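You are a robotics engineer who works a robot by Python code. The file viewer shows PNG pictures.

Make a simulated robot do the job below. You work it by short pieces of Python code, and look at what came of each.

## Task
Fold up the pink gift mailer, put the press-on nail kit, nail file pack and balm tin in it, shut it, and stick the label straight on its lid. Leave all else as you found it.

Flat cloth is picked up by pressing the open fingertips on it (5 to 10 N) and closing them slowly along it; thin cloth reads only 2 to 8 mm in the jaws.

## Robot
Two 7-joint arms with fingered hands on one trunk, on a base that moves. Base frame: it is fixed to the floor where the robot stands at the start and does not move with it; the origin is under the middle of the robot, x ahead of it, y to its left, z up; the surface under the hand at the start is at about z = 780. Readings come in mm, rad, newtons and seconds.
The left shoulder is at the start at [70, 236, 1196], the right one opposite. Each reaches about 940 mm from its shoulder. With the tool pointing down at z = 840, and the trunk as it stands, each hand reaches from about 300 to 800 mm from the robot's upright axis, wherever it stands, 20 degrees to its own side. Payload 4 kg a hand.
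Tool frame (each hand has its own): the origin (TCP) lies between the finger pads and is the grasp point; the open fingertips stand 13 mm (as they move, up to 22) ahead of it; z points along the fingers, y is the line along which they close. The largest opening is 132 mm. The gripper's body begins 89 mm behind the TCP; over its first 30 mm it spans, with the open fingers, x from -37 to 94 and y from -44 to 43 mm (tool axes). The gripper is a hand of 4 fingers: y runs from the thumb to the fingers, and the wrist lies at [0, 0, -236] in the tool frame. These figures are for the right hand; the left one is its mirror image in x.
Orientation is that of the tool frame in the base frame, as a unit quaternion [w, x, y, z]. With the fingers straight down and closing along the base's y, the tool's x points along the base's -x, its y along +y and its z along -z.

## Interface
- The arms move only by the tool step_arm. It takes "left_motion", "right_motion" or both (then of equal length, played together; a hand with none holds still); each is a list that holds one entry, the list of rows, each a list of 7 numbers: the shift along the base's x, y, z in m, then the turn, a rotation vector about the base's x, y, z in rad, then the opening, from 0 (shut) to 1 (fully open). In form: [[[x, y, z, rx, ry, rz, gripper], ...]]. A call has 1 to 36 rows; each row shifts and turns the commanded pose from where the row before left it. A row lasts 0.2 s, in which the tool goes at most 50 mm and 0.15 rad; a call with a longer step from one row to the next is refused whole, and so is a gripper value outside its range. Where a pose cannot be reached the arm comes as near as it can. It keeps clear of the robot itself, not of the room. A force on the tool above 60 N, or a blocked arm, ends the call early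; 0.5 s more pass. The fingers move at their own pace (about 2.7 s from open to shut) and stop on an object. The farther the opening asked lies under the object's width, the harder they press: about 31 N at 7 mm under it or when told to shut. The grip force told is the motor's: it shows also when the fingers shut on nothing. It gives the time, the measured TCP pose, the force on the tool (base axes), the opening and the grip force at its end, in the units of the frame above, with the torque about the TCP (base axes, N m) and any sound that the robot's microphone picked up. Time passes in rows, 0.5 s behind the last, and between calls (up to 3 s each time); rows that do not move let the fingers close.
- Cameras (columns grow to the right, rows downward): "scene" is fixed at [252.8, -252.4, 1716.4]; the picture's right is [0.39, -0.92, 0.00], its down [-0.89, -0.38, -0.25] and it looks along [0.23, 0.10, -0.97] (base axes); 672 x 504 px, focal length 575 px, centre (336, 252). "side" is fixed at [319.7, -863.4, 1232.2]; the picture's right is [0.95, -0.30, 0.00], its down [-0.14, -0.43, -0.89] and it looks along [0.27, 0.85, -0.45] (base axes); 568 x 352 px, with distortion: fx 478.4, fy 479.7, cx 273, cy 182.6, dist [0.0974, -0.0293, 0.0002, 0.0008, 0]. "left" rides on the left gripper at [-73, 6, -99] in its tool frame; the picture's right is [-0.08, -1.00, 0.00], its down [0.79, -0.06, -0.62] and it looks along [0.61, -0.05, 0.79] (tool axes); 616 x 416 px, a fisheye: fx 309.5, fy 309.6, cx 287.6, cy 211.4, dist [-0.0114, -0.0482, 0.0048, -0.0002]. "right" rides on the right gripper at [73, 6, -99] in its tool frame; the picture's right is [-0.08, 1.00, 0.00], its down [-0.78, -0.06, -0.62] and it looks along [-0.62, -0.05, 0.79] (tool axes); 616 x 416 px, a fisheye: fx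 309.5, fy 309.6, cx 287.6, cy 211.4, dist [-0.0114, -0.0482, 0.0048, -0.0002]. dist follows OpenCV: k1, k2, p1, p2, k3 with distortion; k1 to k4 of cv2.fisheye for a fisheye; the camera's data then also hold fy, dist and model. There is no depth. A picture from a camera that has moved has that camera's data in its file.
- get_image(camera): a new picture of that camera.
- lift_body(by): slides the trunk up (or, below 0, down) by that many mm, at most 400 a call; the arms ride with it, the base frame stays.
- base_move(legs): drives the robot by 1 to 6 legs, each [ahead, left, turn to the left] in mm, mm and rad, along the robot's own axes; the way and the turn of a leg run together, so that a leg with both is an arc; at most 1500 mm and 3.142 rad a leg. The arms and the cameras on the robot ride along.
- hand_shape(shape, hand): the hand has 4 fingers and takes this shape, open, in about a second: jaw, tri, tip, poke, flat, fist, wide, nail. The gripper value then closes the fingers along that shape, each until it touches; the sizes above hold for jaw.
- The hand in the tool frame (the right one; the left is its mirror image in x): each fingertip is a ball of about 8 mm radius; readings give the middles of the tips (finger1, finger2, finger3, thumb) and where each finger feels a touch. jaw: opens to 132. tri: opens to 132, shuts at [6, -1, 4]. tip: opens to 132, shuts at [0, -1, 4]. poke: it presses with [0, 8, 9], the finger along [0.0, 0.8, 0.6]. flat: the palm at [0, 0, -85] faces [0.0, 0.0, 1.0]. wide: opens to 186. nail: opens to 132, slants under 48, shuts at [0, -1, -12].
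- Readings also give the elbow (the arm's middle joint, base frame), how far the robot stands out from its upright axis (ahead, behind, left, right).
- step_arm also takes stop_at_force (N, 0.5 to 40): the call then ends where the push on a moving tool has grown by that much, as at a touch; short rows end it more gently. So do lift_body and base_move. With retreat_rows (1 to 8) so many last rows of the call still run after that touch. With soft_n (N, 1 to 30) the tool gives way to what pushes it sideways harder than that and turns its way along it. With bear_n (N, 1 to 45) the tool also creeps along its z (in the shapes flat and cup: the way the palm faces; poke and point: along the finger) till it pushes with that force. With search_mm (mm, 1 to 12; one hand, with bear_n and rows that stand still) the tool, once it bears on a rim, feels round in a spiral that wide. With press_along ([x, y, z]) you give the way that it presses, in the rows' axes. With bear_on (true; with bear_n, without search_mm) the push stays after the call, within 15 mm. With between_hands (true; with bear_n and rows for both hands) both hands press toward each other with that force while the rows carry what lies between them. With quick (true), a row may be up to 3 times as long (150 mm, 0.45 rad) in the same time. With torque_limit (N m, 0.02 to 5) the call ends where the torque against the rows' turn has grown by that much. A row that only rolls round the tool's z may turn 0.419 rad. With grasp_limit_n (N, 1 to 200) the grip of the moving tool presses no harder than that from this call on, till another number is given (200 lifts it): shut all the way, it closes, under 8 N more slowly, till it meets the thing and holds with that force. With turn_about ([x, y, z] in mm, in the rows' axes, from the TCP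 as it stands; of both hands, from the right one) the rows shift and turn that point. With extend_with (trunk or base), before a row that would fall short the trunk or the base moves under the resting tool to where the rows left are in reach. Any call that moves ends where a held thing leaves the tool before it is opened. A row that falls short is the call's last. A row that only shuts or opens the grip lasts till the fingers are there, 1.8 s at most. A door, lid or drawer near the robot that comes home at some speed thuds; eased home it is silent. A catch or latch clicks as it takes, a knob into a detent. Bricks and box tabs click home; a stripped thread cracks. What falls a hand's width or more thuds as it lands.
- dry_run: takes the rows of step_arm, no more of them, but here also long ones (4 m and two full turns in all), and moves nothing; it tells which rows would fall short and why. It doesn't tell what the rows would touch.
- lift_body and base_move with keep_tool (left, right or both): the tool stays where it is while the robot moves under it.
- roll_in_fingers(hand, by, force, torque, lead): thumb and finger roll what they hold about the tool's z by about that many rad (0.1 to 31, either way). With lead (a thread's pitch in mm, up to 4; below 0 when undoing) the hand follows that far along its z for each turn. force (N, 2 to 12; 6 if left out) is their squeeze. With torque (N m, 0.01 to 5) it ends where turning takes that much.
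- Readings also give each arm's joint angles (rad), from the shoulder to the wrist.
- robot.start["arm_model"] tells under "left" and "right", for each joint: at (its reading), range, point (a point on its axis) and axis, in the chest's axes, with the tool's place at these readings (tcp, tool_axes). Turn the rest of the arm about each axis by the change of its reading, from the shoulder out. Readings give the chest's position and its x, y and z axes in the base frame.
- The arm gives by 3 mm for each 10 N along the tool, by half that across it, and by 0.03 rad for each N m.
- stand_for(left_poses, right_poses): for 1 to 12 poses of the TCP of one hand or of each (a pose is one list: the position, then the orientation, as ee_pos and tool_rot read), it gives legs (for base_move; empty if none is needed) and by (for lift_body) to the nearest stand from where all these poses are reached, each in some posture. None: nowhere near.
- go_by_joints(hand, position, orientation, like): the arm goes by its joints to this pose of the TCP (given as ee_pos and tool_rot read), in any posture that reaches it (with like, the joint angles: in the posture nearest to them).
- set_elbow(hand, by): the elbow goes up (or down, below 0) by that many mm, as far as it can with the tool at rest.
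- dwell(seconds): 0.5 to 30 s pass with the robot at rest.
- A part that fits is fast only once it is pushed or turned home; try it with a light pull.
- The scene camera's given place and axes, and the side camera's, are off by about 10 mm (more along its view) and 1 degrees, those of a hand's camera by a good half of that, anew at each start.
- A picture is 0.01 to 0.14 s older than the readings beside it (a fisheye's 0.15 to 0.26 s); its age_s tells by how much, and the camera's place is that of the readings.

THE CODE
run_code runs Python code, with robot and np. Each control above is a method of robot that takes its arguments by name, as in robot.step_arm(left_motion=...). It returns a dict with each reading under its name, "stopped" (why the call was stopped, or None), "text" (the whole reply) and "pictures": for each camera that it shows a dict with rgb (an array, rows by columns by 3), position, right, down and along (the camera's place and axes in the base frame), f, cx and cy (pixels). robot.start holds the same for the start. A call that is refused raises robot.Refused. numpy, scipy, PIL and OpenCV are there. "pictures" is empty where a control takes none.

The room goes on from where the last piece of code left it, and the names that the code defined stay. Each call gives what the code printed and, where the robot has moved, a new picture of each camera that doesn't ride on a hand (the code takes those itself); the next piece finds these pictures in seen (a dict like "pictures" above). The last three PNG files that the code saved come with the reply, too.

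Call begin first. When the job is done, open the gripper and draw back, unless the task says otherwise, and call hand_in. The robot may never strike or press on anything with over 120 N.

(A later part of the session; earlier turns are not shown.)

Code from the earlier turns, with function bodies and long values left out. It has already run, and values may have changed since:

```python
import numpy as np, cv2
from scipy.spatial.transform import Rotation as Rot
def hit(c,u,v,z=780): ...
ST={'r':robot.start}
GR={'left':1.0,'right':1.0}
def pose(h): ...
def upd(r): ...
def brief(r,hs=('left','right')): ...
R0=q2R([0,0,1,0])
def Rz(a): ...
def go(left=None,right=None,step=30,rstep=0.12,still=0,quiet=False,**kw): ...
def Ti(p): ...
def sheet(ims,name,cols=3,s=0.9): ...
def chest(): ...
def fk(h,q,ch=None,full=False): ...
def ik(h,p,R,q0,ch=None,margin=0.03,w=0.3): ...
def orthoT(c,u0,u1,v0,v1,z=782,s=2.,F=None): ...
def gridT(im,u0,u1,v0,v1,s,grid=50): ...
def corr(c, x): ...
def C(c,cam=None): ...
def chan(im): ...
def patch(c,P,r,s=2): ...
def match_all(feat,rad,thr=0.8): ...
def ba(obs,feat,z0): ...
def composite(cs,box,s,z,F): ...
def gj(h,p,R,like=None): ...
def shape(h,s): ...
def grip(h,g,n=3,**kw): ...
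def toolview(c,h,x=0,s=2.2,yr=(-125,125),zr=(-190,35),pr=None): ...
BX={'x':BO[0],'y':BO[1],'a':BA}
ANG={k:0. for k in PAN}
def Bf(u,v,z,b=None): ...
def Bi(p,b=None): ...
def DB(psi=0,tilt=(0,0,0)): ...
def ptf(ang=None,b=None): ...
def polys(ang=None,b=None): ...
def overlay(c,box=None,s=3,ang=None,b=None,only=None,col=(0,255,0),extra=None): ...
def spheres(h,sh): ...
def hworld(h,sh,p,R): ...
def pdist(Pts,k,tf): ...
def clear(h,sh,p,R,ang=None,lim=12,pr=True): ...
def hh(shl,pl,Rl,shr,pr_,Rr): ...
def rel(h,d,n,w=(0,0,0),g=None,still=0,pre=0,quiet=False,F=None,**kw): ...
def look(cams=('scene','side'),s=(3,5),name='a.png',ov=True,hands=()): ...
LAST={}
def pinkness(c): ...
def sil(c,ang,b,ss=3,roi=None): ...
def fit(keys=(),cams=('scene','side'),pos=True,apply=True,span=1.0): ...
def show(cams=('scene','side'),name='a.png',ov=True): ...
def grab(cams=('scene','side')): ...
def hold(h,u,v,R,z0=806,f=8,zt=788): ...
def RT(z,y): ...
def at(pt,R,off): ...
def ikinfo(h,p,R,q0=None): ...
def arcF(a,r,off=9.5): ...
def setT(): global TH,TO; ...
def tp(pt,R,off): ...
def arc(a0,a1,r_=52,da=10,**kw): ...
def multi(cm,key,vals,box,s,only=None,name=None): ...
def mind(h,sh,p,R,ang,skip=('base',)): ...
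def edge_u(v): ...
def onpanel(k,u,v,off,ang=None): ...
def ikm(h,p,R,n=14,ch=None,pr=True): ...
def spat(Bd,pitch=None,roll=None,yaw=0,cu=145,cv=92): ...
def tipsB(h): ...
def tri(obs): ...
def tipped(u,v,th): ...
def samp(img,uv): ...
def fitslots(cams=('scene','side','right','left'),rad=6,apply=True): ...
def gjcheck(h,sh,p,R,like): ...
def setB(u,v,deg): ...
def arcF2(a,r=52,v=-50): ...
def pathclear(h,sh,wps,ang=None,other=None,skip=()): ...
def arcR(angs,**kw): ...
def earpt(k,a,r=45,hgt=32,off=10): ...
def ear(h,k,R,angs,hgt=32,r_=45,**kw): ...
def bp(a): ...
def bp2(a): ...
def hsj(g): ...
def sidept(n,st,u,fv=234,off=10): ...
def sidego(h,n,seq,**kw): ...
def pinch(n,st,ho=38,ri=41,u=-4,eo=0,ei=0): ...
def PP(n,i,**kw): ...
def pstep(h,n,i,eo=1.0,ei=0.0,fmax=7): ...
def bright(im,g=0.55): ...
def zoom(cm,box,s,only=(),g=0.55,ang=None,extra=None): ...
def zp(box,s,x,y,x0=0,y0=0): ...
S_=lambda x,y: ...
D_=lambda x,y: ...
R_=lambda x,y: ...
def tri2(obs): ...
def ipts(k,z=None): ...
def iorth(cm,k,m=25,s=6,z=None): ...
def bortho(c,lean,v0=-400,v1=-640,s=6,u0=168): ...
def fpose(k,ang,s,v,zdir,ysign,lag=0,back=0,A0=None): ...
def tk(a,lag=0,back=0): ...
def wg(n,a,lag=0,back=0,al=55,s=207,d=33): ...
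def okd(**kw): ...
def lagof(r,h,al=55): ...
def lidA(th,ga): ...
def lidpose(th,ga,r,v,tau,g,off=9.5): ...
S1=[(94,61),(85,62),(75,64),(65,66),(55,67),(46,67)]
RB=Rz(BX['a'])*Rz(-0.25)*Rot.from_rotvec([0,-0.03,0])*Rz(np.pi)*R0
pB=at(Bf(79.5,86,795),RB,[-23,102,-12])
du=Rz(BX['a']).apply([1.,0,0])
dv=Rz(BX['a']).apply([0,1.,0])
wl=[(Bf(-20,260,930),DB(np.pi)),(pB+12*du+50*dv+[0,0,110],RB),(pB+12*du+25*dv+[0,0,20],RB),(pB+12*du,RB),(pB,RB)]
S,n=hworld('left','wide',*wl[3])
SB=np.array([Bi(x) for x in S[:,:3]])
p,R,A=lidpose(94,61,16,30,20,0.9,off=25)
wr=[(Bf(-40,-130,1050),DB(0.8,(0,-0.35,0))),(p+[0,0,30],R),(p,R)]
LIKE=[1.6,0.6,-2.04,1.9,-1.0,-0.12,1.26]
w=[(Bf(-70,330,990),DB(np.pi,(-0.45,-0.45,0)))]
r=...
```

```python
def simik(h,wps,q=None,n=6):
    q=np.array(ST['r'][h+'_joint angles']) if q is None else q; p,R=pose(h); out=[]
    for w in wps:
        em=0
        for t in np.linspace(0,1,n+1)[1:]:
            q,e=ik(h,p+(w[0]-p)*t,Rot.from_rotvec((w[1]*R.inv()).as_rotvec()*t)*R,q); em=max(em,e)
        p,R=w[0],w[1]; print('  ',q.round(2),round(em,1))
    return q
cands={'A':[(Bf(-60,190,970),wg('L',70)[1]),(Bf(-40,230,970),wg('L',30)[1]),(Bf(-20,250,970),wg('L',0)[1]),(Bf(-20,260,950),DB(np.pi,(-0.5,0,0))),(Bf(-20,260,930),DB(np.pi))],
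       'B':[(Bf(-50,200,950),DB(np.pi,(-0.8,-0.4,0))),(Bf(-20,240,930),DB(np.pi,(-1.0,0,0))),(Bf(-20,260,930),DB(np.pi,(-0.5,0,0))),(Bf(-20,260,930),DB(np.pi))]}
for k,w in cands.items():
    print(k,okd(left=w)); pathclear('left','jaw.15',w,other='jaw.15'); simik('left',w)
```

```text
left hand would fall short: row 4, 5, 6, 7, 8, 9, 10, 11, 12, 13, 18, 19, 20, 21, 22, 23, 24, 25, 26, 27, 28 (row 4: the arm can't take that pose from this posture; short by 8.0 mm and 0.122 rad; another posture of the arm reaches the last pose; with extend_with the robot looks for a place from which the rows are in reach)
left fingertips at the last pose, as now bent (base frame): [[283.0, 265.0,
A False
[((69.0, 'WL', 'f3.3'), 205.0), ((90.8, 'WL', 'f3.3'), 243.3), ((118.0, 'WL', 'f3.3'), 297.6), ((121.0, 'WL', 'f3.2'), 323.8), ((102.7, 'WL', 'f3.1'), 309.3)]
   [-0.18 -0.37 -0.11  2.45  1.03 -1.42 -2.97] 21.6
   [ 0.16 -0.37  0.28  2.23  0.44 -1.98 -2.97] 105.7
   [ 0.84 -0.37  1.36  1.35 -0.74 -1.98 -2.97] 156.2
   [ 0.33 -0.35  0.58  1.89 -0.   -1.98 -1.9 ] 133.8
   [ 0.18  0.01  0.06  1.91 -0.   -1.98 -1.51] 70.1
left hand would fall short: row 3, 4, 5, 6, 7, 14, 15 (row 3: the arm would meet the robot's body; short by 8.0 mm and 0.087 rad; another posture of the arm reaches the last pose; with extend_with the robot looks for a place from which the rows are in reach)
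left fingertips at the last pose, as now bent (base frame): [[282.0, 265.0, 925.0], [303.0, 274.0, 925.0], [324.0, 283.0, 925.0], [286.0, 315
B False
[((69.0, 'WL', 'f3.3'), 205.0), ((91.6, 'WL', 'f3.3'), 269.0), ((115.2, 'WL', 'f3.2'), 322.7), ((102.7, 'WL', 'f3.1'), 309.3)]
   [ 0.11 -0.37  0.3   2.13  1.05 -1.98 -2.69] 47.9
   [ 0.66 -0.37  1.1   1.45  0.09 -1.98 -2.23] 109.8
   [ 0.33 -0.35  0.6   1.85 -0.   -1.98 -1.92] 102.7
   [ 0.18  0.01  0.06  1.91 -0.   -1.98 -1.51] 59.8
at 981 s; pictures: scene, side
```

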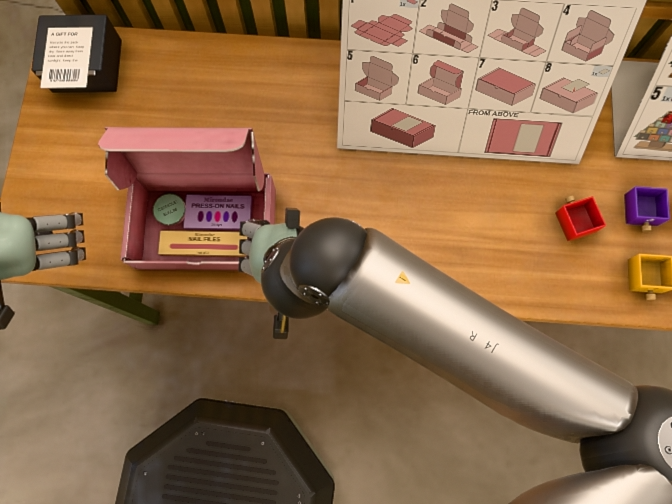

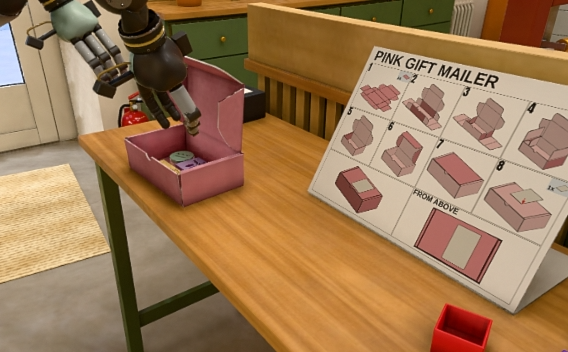

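```python
q0=np.array(ST['r']['left_joint angles']); qe,e=ik('left',Bf(-50,300,960),DB(np.pi),np.array(LIKE)); print(qe.round(2),e)
def qinfo(q):
    a,A,pts=fk('left',q,full=True); S,n=hworld('left','jaw.15',a,Rot.from_matrix(A)); SB=(Rz(BX['a']).inv().apply(S[:,:3]-[BX['x'],BX['y'],0]))
    def bd(lo,hi): return (np.linalg.norm(np.maximum(0,np.maximum(np.array(lo)-SB,SB-np.array(hi))),axis=1)-S[:,3]).min()
    return min(bd((-75,-260,780),(90,115,1300)),bd((215,175,780),(350,305,860)),bd((-110,-900,700),(400,420,780))),Bi(a),Ti(pts[3]),Ti(pts[4])
for amp in (0.4,0.6,0.8):
    print('amp',amp)
    for t in np.linspace(0,1,11):
        q=q0+(qe-q0)*t; q[1]+=amp*np.sin(np.pi*t); d,a,el,wr_=qinfo(q); print('  ',round(d),a.round(),el.round(),wr_.round())
```

```text
[ 1.93  0.9  -2.21  1.96 -1.17  0.08  1.13] 0.0002328133513143083
amp 0.4
   -9 [-69. 154. 973.] [ 160.  361. 1001.] [ 323.  173. 1134.]
   6 [   4.  178. 1016.] [ 201.  412. 1042.] [ 342.  188. 1140.]
   10 [  59.  186. 1061.] [ 228.  456. 1091.] [ 360.  213. 1147.]
   7 [  94.  182. 1090.] [ 241.  490. 1142.] [ 377.  243. 1156.]
   3 [ 111.  174. 1093.] [ 245.  513. 1187.] [ 391.  272. 1168.]
   2 [ 112.  167. 1073.] [ 246.  527. 1224.] [ 403.  296. 1182.]
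   4 [  97.  164. 1037.] [ 250.  532. 1253.] [ 415.  311. 1196.]
   11 [ 68. 169. 997.] [ 259.  531. 1280.] [ 428.  316. 1211.]
   31 [ 29. 191. 963.] [ 273.  524. 1309.] [ 442.  314. 1228.]
   69 [-12. 235. 948.] [ 287.  512. 1342.] [ 456.  307. 1249.]
   129 [-50. 300. 960.] [ 297.  497. 1382.] [ 469.  301. 1275.]
amp 0.6
   -9 [-69. 154. 973.] [ 160.  361. 1001.] [ 323.  173. 1134.]
   31 [   8.  206. 1014.] [ 197.  430. 1052.] [ 342.  204. 1137.]
   63 [  67.  243. 1061.] [ 214.  486. 1115.] [ 361.  247. 1146.]
   87 [ 104.  269. 1091.] [ 213.  526. 1174.] [ 374.  295. 1160.]
   108 [ 122.  285. 1095.] [ 202.  549. 1222.] [ 381.  336. 1176.]
   118 [ 125.  291. 1074.] [ 193.  560. 1253.] [ 387.  366. 1191.]
   114 [ 110.  282. 1037.] [ 195.  563. 1272.] [ 396.  379. 1202.]
   100 [ 80. 263. 997.] [ 210.  558. 1288.] [ 411.  375. 1213.]
   87 [ 37. 248. 963.] [ 238.  546. 1308.] [ 431.  357. 1228.]
   93 [-10. 258. 947.] [ 270.  525. 1339.] [ 452.  329. 1248.]
   129 [-50. 300. 960.] [ 297.  497. 1382.] [ 469.  301. 1275.]
amp 0.8
   -9 [-69. 154. 973.] [ 160.  361. 1001.] [ 323.  173. 1134.]
   57 [  12.  233. 1013.] [ 193.  448. 1063.] [ 343.  220. 1136.]
   94 [  71.  301. 1066.] [ 198.  513. 1141.] [ 359.  282. 1148.]
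   138 [ 104.  355. 1103.] [ 181.  554. 1211.] [ 365.  345. 1169.]
   185 [ 117.  397. 1110.] [ 154.  574. 1260.] [ 363.  397. 1191.]
   227 [ 115.  416. 1087.] [ 135.  581. 1285.] [ 359.  430. 1206.]
   210 [ 102.  401. 1045.] [ 135.  582. 1293.] [ 366.  441. 1213.]
   188 [ 77. 357. 999.] [ 158.  577. 1296.] [ 385.  430. 1218.]
   144 [ 38. 306. 963.] [ 201.  563. 1307.] [ 415.  398. 1228.]
   117 [-10. 281. 947.] [ 252.  537. 1336.] [ 446.  351. 1247.]
   129 [-50. 300. 960.] [ 297.  497. 1382.] [ 469.  301. 1275.]
at 981 s; pictures: none, as the robot has not moved
```

```python
for t in (0.15,0.3,0.45,0.6,0.8,1.0):
    q=q0+(qe-q0)*t; q[1]+=0.8*np.sin(np.pi*t); a,A=fk('left',q)
    r=gj('left',a,Rot.from_matrix(A),q); err=np.abs(np.array(r['left_joint angles'])-q).max(); print('   dq',err.round(2))
    if r['stopped'] or err>0.6: break
```

```text
t=982.7 stop=None
 left p=[351.5, 327.2, 1041.4] F=[-0.3, 0.0, -0.9] T=[-0.03, -0.02, 0.0] w=26.8 g=0.0
[0.452, 0.85, -0.855, 2.265, 0.677, -1.628, -1.257]
   dq 0.02
t=984.8 stop=None
 left p=[373.2, 430.3, 1102.7] F=[-0.3, 0.8, -0.8] T=[-0.02, -0.02, -0.01] w=26.8 g=0.0
[0.642, 1.192, -1.011, 2.21, 0.339, -1.326, -0.853]
   dq 0.09
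t=986.0 stop=None
 left p=[364.2, 486.3, 1101.6] F=[0.0, -0.3, 0.0] T=[-0.02, -0.01, -0.02] w=26.8 g=0.1
[0.96, 1.433, -1.306, 2.162, -0.005, -1.026, -0.391]
   dq 0.03
t=987.3 stop=None
 left p=[353.9, 472.5, 1041.3] F=[-0.2, 0.2, -0.1] T=[-0.02, 0.0, 0.01] w=26.8 g=0.1
[1.183, 1.475, -1.522, 2.103, -0.3, -0.721, 0.007]
   dq 0.06
t=989.3 stop=None
 left p=[329.8, 361.4, 962.9] F=[0.0, -0.5, -0.1] T=[-0.01, -0.01, 0.01] w=26.8 g=0.1
[1.496, 1.293, -1.778, 2.037, -0.768, -0.33, 0.553]
   dq 0.11
t=990.8 stop=None
 left p=[251.2, 322.6, 959.7] F=[0.1, -0.9, -0.9] T=[0.02, 0.02, 0.0] w=26.8 g=0.0
[1.887, 0.937, -2.129, 1.969, -1.22, 0.052, 1.112]
   dq 0.08
at 991 s; pictures: scene, side
```

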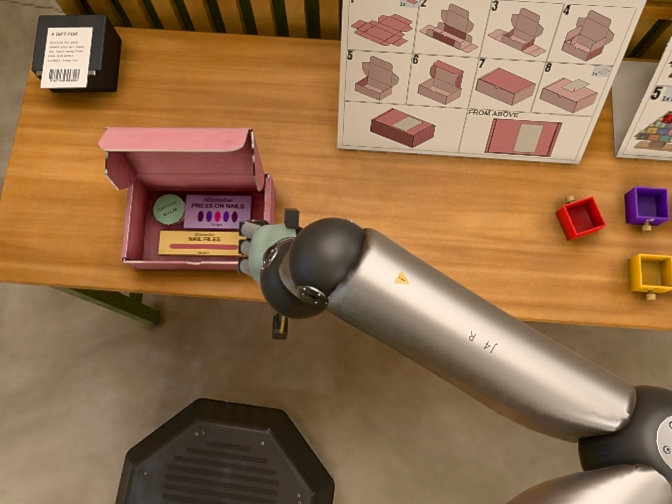

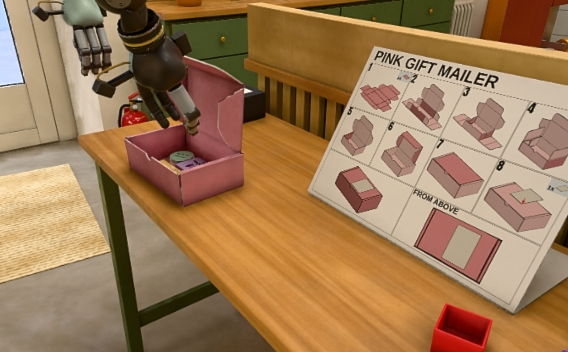

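```python
r=shape('left','wide'); GR['left']=1.0
p,R,A=lidpose(94,61,16,30,20,0.9,off=22)
wr=[(Bf(-50,-130,1070),DB(0.8,(0,-0.35,0)),0.9),(p+[0,0,40],R,0.9),(p,R,0.9)]
pathclear('right',hsj(0.9),wr)
w1=[lidpose(th,ga,16,30,20,0.9)[:2] for th,ga in S1]
if okd(right=wr+w1):
    r=go(right=wr,step=25); print(tipsB('right'))
    r=go(right=w1[:4],step=5,stop_at_force=8,still=2); print(tipsB('right'))
    ANG.update(lidA(65,66))
    grab(('scene','side','left','right')); show(('scene','side','left','right'))
```

```text
left wide [[-22.8, 101.1, -12.3], [0.0, 101.7, -13.6], [23.0, 101.8, -13.7], [-0.5, -102.0, -16.2]] 185.1
[((69.6, 'WR', 'f3.3'), None), ((20.3, 'tuck', 'f1.3'), None), ((11.5, 'tuck', 'f1.3'), None)]
t=997.5 stop=None
 right p=[531.1, 145.4, 1040.1] F=[0.1, -0.4, 0.1] T=[0.01, 0.02, -0.01] w=119.1 g=0.0
[[  81.4    9.6 1011.1]
 [  81.2   33.6 1011.8]
 [  80.9   55.9 1012.2]
 [ 208.6   32.5 1059.4]]
t=1002.2 stop=None
 right p=[456.9, 111.0, 1010.7] F=[0.2, 0.6, 3.0] T=[-0.16, 0.2, 0.01] w=118.9 g=0.0
  | left_mean force: [0.34, -0.12, -0.16]
  | right_mean force: [0.09, -0.2, 2.99]
  | right_touch: [[22.8, 72.9, 12.6], -, -, -]
[[-1.1000e+00  4.7000e+00  9.8300e+02]
 [-1.6000e+00  2.8900e+01  9.8250e+02]
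 [-9.0000e-01  5.1300e+01  9.8260e+02]
 [ 1.2690e+02  2.9100e+01  1.0302e+03]]
at 1002 s; pictures: scene, side, a.png
```

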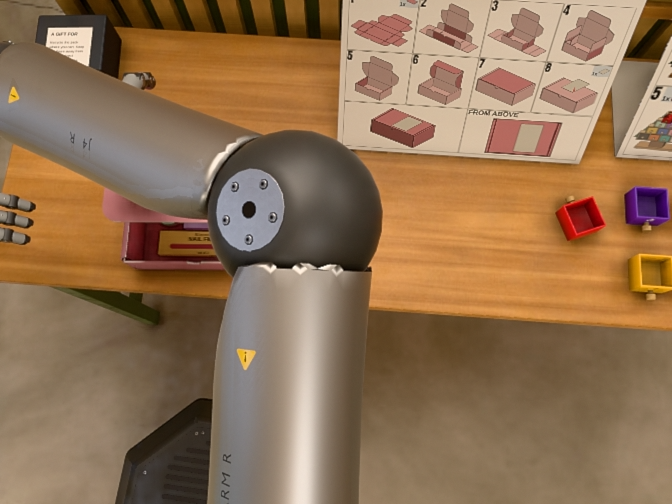

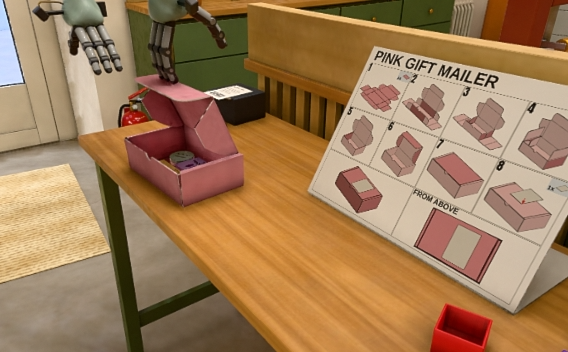

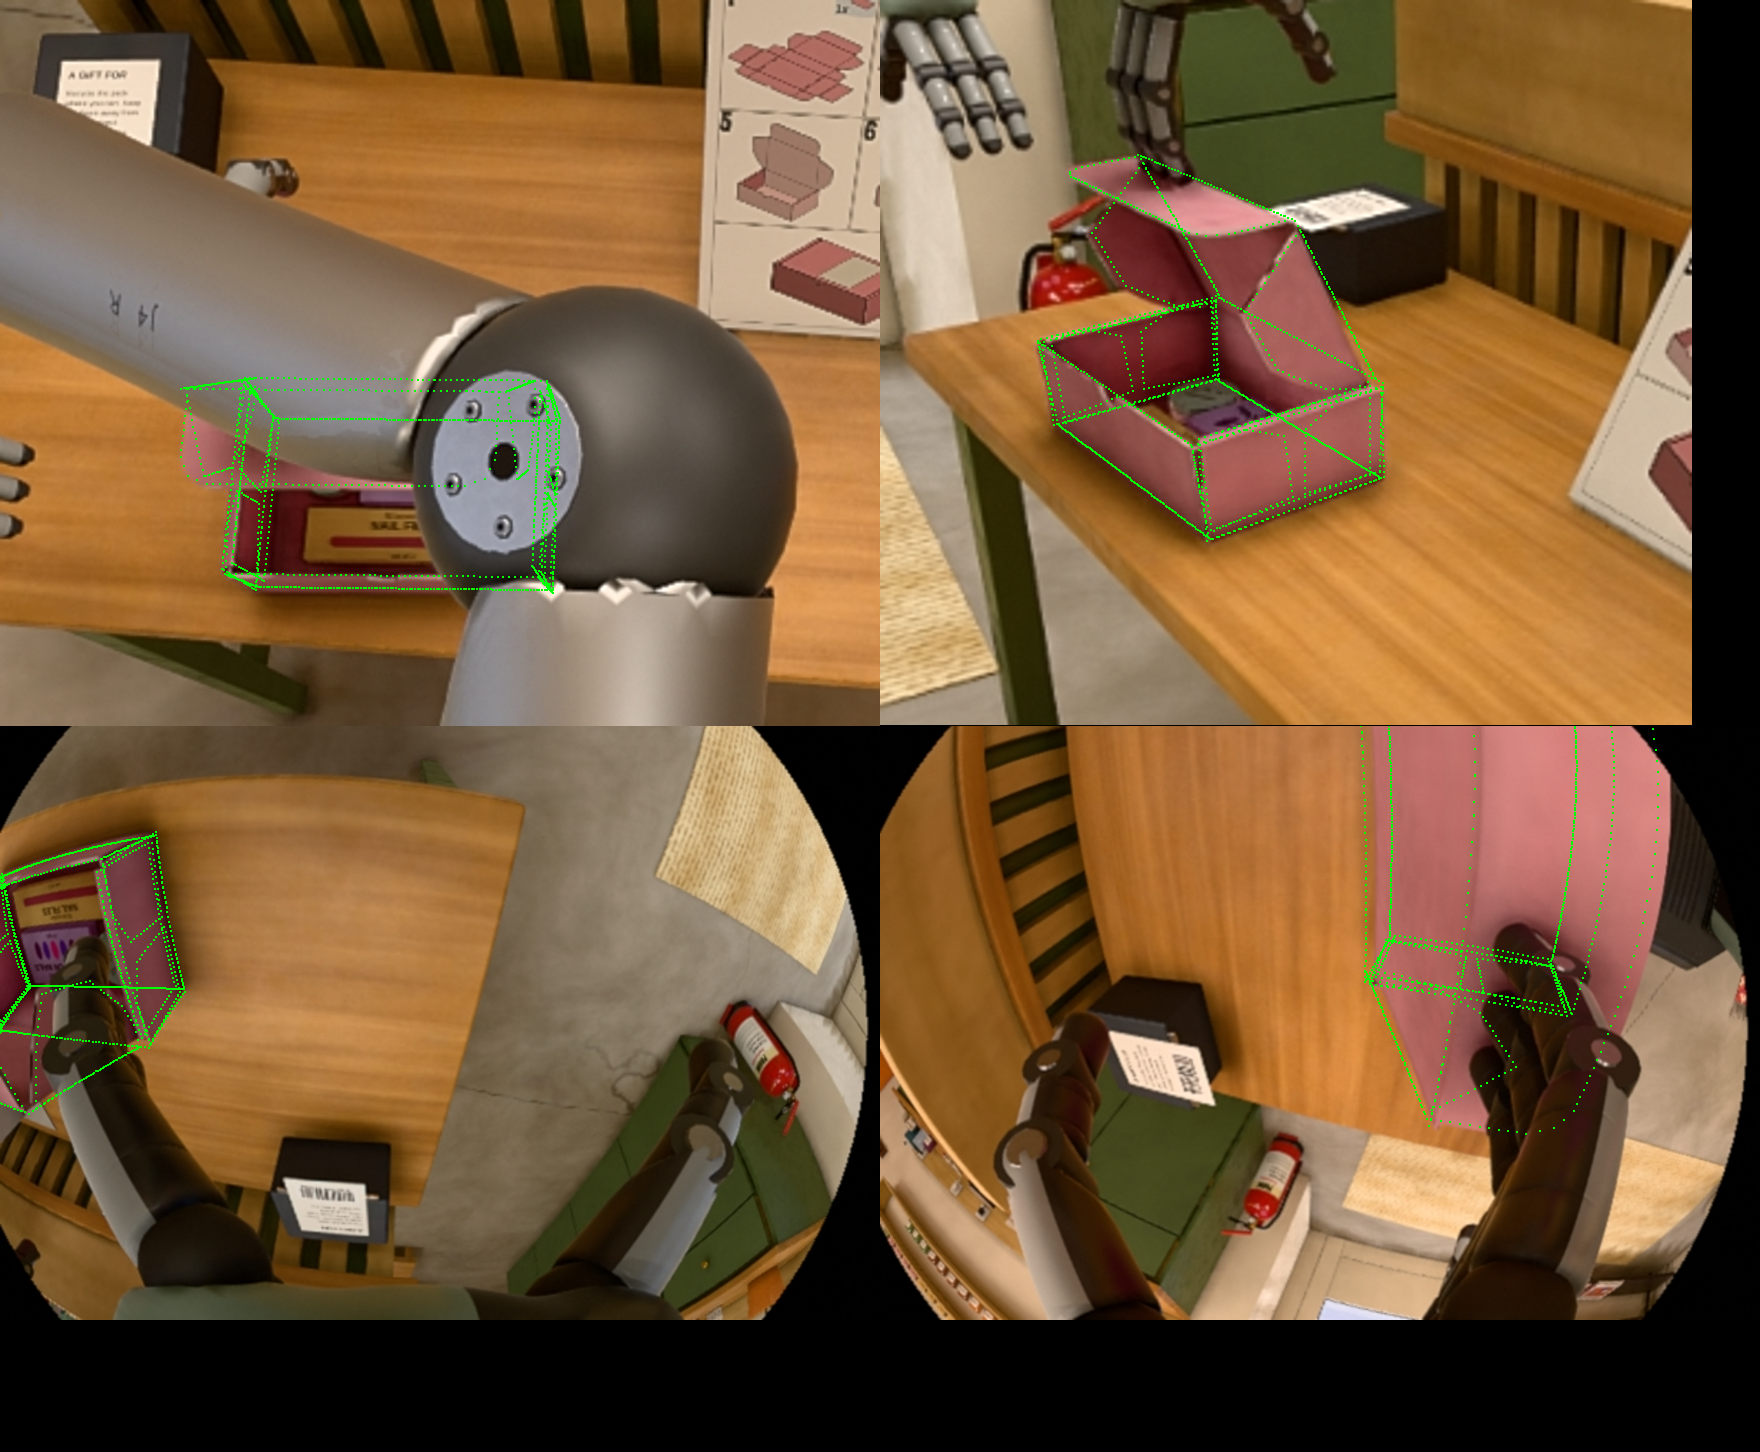

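```python
r=go(right=w1[4:],step=5,stop_at_force=5,still=2); print(tipsB('right').round(1).tolist())
ANG.update(lidA(46,67))
grab(('scene','side','left','right'))
sheet([overlay(LAST['side'],(100,60,270,220),5.2,only=()),overlay(LAST['side'],(100,60,270,220),5.2),zoom('left',(0,50,170,290),3.5,g=0.7)],'a.png',cols=2,s=1)
```

```text
t=1005.1 stop=None
 right p=[420.4, 97.8, 979.8] F=[-0.4, -0.9, 3.6] T=[-0.1, 0.19, 0.06] w=118.5 g=0.1
  | left_mean force: [-0.14, 0.14, 0.1]
  | right_mean force: [-0.65, -1.54, 3.38]
  | right_touch: [-, [-1.8, 70.8, 12.7], [-24.1, 70.8, 12.9], -]
[[-40.0, 6.5, 952.2], [-38.5, 29.9, 952.6], [-38.7, 53.1, 952.3], [88.1, 30.3, 999.1]]
at 1005 s; pictures: scene, side, a.png
```

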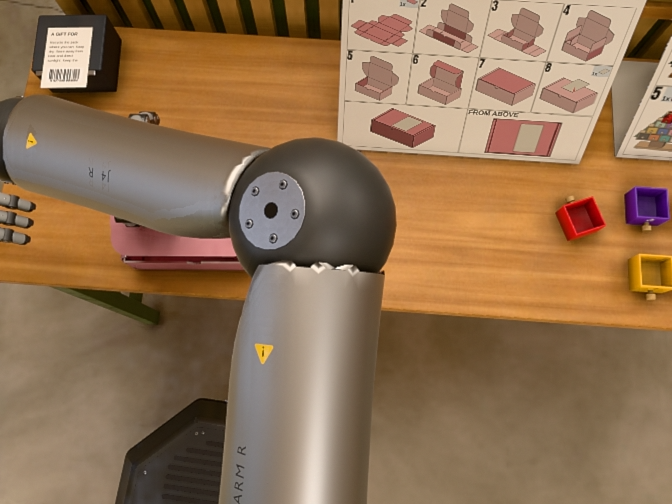

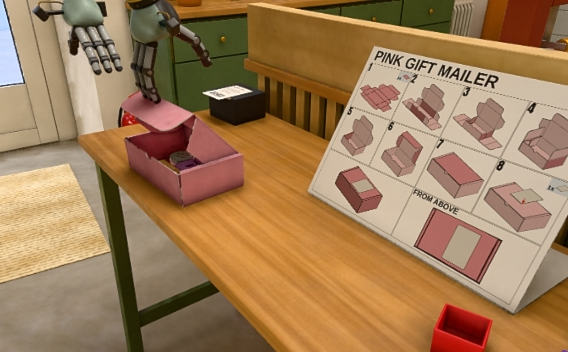

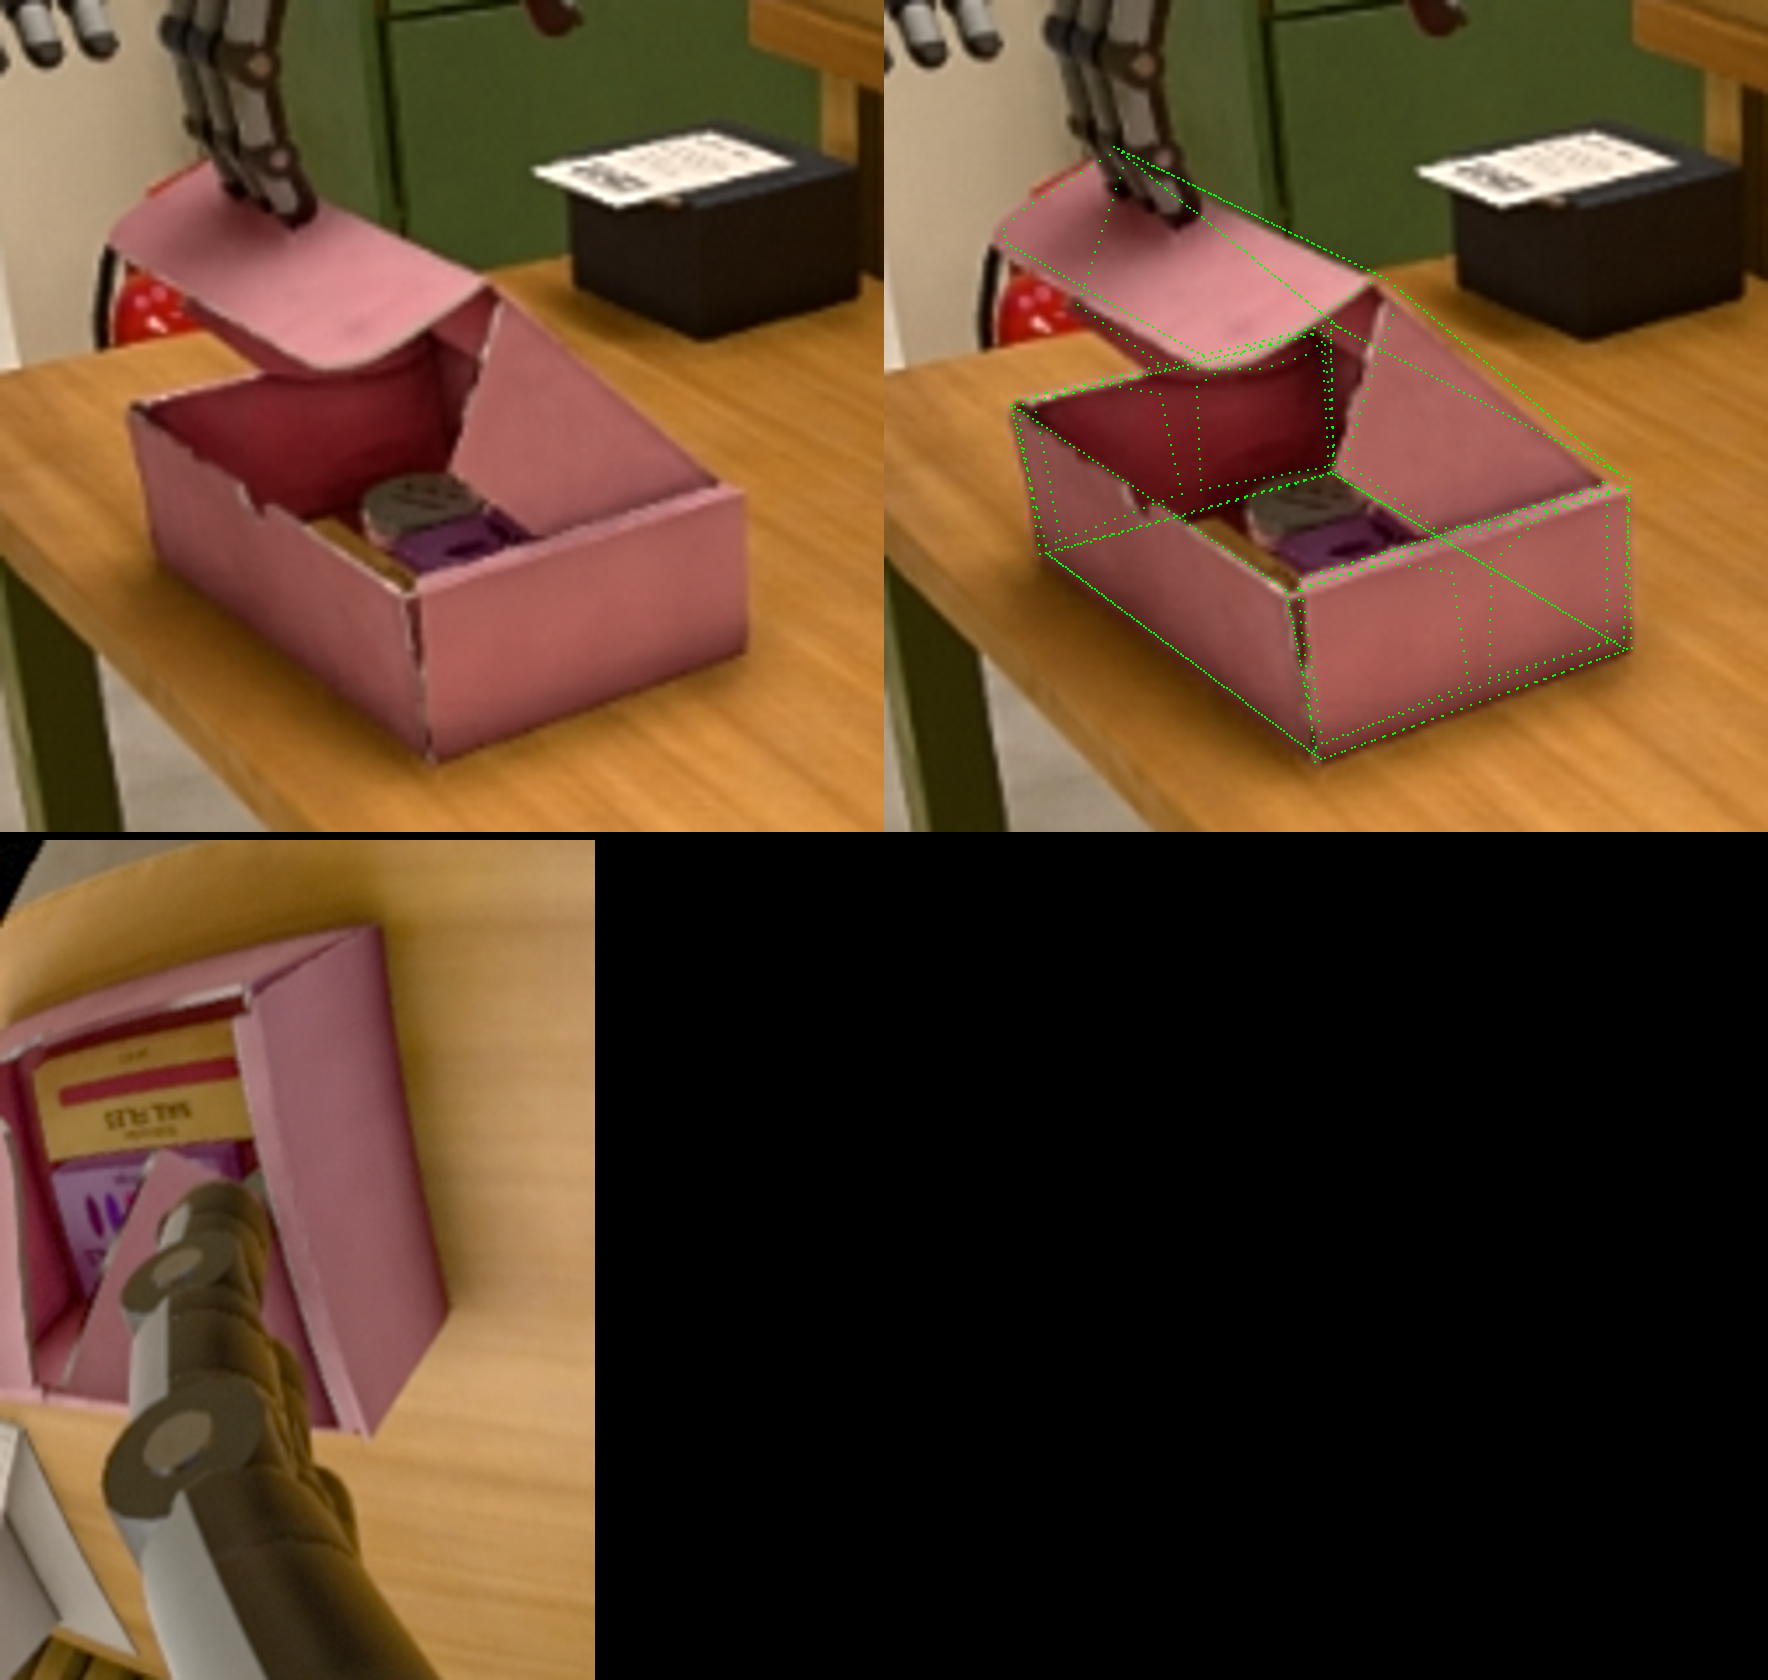

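```python
wb_=[lidpose(th,ga,16,30,20,0.9,off=o)[:2] for th,ga,o in ((55,65,9.5),(65,63,9.5),(72,61,12),(76,61,30))]
r=go(right=wb_,step=8)
r=rel('right',(-25,0,10),3,g=0.32,still=4)
ANG.update(lidA(72,61))
grab(('scene','side','left','right')); fit(('lid',),cams=('scene','side','left'),span=0.5); print('theta',180-ANG['B']-ANG['lid'])
RB=Rz(BX['a'])*Rz(-0.25)*Rot.from_rotvec([0,-0.03,0])*Rz(np.pi)*R0
pB=at(Bf(79.5,86,795),RB,[-23,102,-12]); du=Rz(BX['a']).apply([1.,0,0]); dv=Rz(BX['a']).apply([0,1.,0])
wl=[(Bf(20,260,930),DB(np.pi)),(pB+8*du+35*dv+[0,0,110],RB),(pB+8*du+10*dv+[0,0,20],RB),(pB+8*du+[0,0,3],RB)]
pathclear('left','wide',wl+[(pB,RB)],other='jaw.5')
if okd(left=wl):
    r=go(left=wl[:2],step=25); r=go(left=wl[2:],step=12,stop_at_force=4,still=1); print(tipsB('left').round(1).tolist())
grab(('scene','side','left','right')); show(('scene','side','left','right'))
```

```text
t=1008.6 stop=None
 right p=[487.1, 127.3, 1041.1] F=[-0.6, 0.9, -0.1] T=[0.03, -0.02, -0.02] w=118.6 g=0.0
t=1011.2 stop=None
 right p=[465.2, 116.3, 1051.4] F=[-0.7, 0.2, -0.5] T=[-0.02, -0.02, 0.0] w=42.0 g=0.0
  | left_mean force: [-0.11, -0.15, -0.04]
  | right_mean force: [-0.11, -0.09, -0.03]
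   B: [  70.9   30.5 1051.4]
fit d [-1.6 -2.  -0.9  6. ] {'lid': np.float64(28.4)} pose in B0 [-23.7  29. ] 6.1
theta 66.0
[((46.6, 'WL', 'f1.3'), 116.2), ((23.5, 'lid', 'f1.3'), 99.3), ((5.3, 'B', 'f1.3'), 86.6), ((7.6, 'B', 'f1.2'), 88.1), ((1.1, 'B', 'f1.2'), 85.2)]
t=1013.8 stop=None
 left p=[453.9, 308.8, 892.4] F=[-0.3, -0.9, -0.8] T=[0.01, 0.0, -0.01] w=185.2 g=0.0
t=1019.2 stop=None
 left p=[471.0, 275.4, 786.1] F=[-0.1, 0.1, 0.6] T=[-0.01, -0.03, -0.02] w=185.2 g=0.1
[[89.9, 85.6, 797.9], [111.8, 79.4, 799.9], [134.0, 73.6, 800.7], [161.6, 276.9, 802.1]]
at 1019 s; pictures: scene, side, a.png
```

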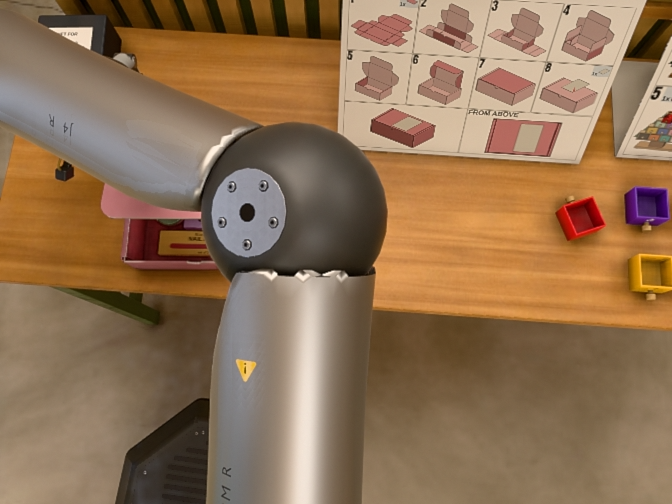

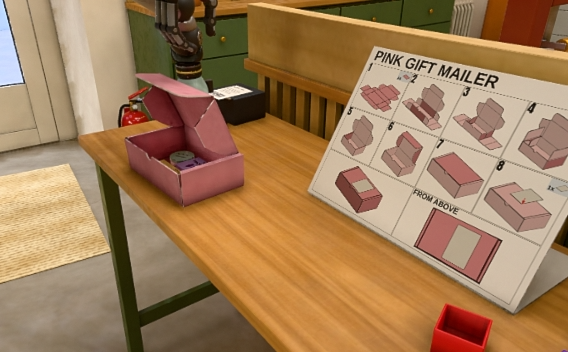

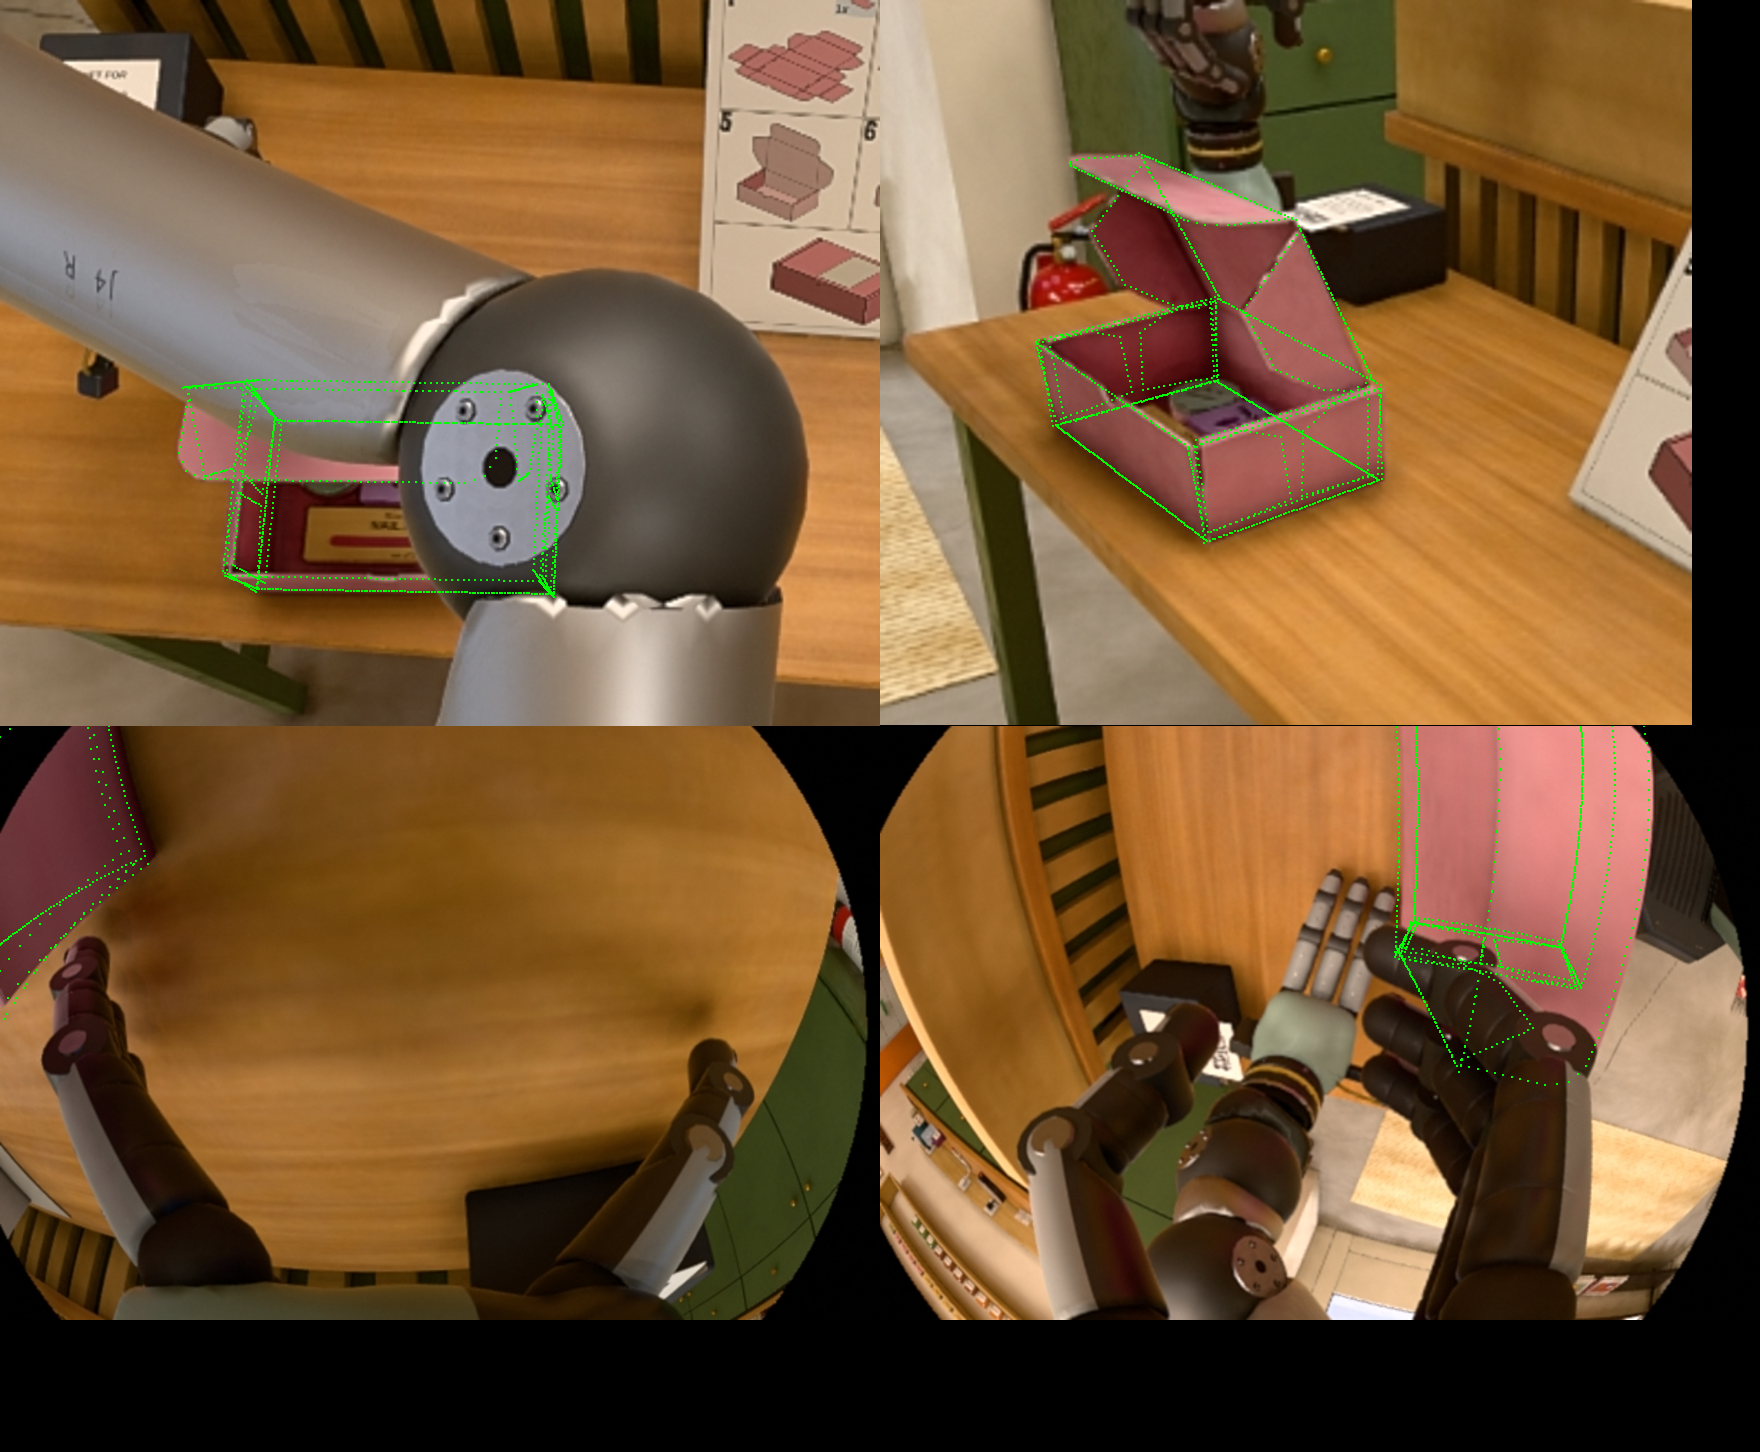

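```python
setB(-22.2,30.2,6.3); ANG.update(lidA(66,61))
r=rel('left',(-5,0,-3),3,still=1,quiet=True); print(tipsB('left')[0].round(1))
for k in range(5):
    if 'left_touch' in r['text']: break
    r=rel('left',(-1.5,0,0),2,still=2,quiet=True); print(tipsB('left')[0].round(1),r.get('left_touch'),r['left_force'])
brief(r,('left',))
grab(('scene','side','left','right')); show(('side','left'))
```

```text
[ 81.4  85.8 794.3]
[ 80.3  86.5 794.4] None [-0.6, 0.4, 0.6]
[ 80.   85.4 794.2] None [-0.2, 0.2, 0.0]
[ 77.1  86.5 795.3] None [0.0, 0.2, -0.3]
[ 75.3  84.7 793.9] [[-29.7, 104.8, -13.0], None, None, None] [0.5, 1.0, 0.6]
t=1024.1 stop=None
 left p=[458.3, 272.8, 781.6] F=[0.5, 1.0, 0.6] T=[0.0, 0.04, 0.01] w=185.5 g=0.0
  | left_mean force: [0.39, 0.23, -0.25]
  | left_touch: [[-29.7, 104.8, -13.0], -, -, -]
  | right_mean force: [-0.37, -0.17, 0.1]
at 1024 s; pictures: scene, side, a.png
```

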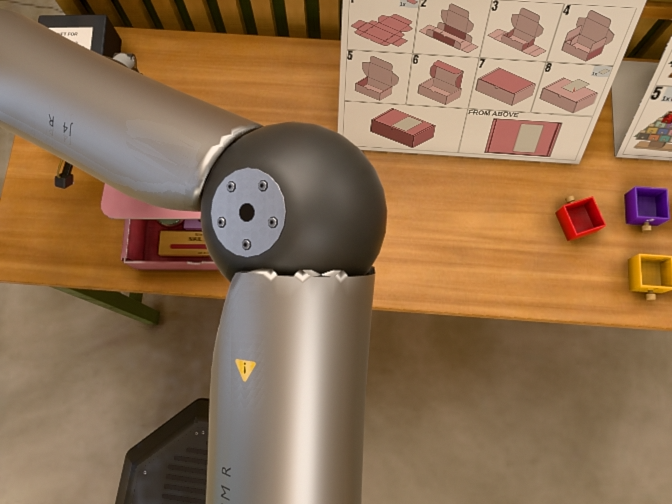

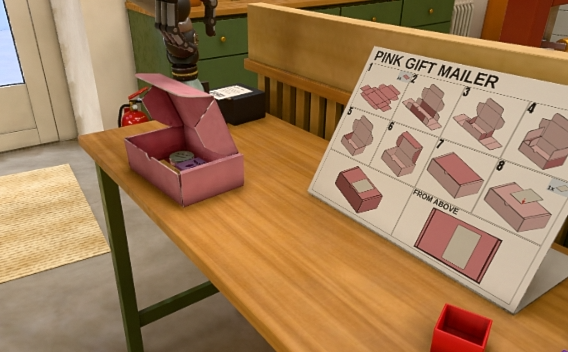

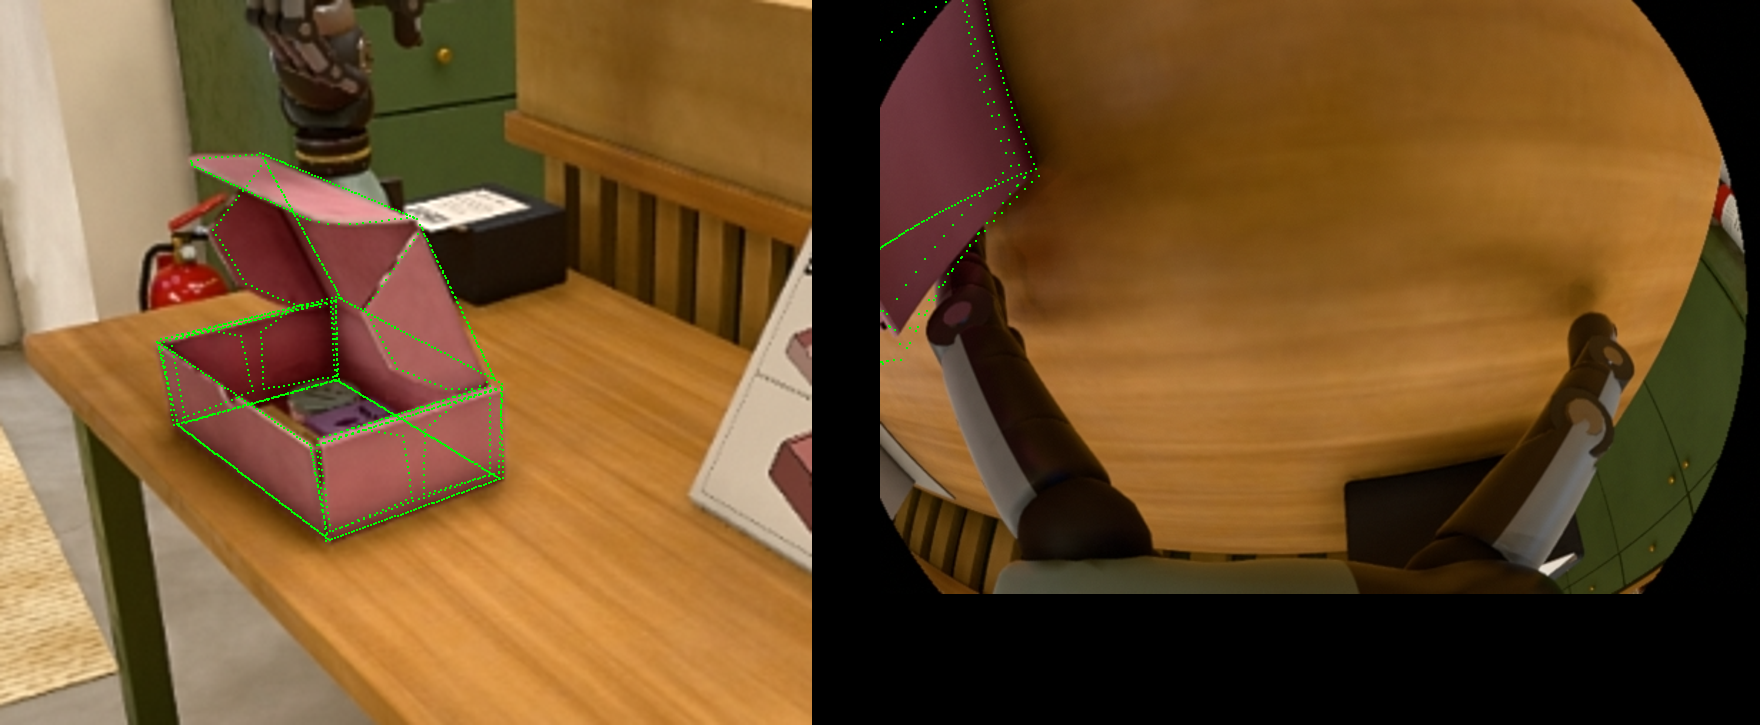

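```python
def LP(th,ga,off=9.5,r=34,tau=22,g=0.32): return lidpose(th,ga,r,66,tau,g,off)[:2]
wa_=[(LP(66,61,25)[0]+[0,0,15],LP(66,61)[1]),LP(66,61,14)]
w2=[LP(*x) for x in ((64,62),(58,66),(52,69),(44,73),(38,80))]
pathclear('right',hsj(0.32),wa_,other='wide')
if okd(right=wa_+w2+[LP(33,90),LP(29.5,99),LP(20,97)]):
    r=go(right=wa_,step=15); r=go(right=w2,step=5,stop_at_force=10,still=2); print(tipsB('right').round(1).tolist())
ANG.update(lidA(38,80))
def look2(name='a.png'):
    grab(('scene','side','left','right'))
    sheet([overlay(LAST['side'],(100,70,270,220),5.2,only=()),overlay(LAST['side'],(100,70,270,220),5.2),zoom('right',None,1.4,g=0.9,only=None),overlay(LAST['scene'],(60,150,320,300),3.3)],name,cols=2,s=1)
look2()
```

```text
[((31.0, 'tuck', 'f1.3'), 75.1), ((5.1, 'tuck', 'f1.3'), 75.1)]
t=1026.0 stop=None
 right p=[394.6, 126.8, 1005.6] F=[-0.6, 0.4, 1.1] T=[-0.01, 0.0, 0.01] w=42.0 g=0.1
t=1030.3 stop=None
 right p=[348.8, 107.0, 935.7] F=[-3.8, -1.2, 4.0] T=[0.0, 0.2, 0.03] w=42.0 g=0.0
  | left_mean force: [0.86, 0.57, 0.02]
  | left_touch: [[-29.9, 104.4, -13.2], -, -, -]
  | right_mean force: [-3.13, -1.25, 4.0]
  | right_touch: [-, [-0.4, 29.1, 14.6], [-24.3, 29.7, 15.3], -]
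[[-64.3, 42.7, 920.6], [-65.7, 65.7, 920.4], [-65.5, 89.1, 918.7], [-9.7, 65.8, 943.7]]
at 1030 s; pictures: scene, side, a.png
```

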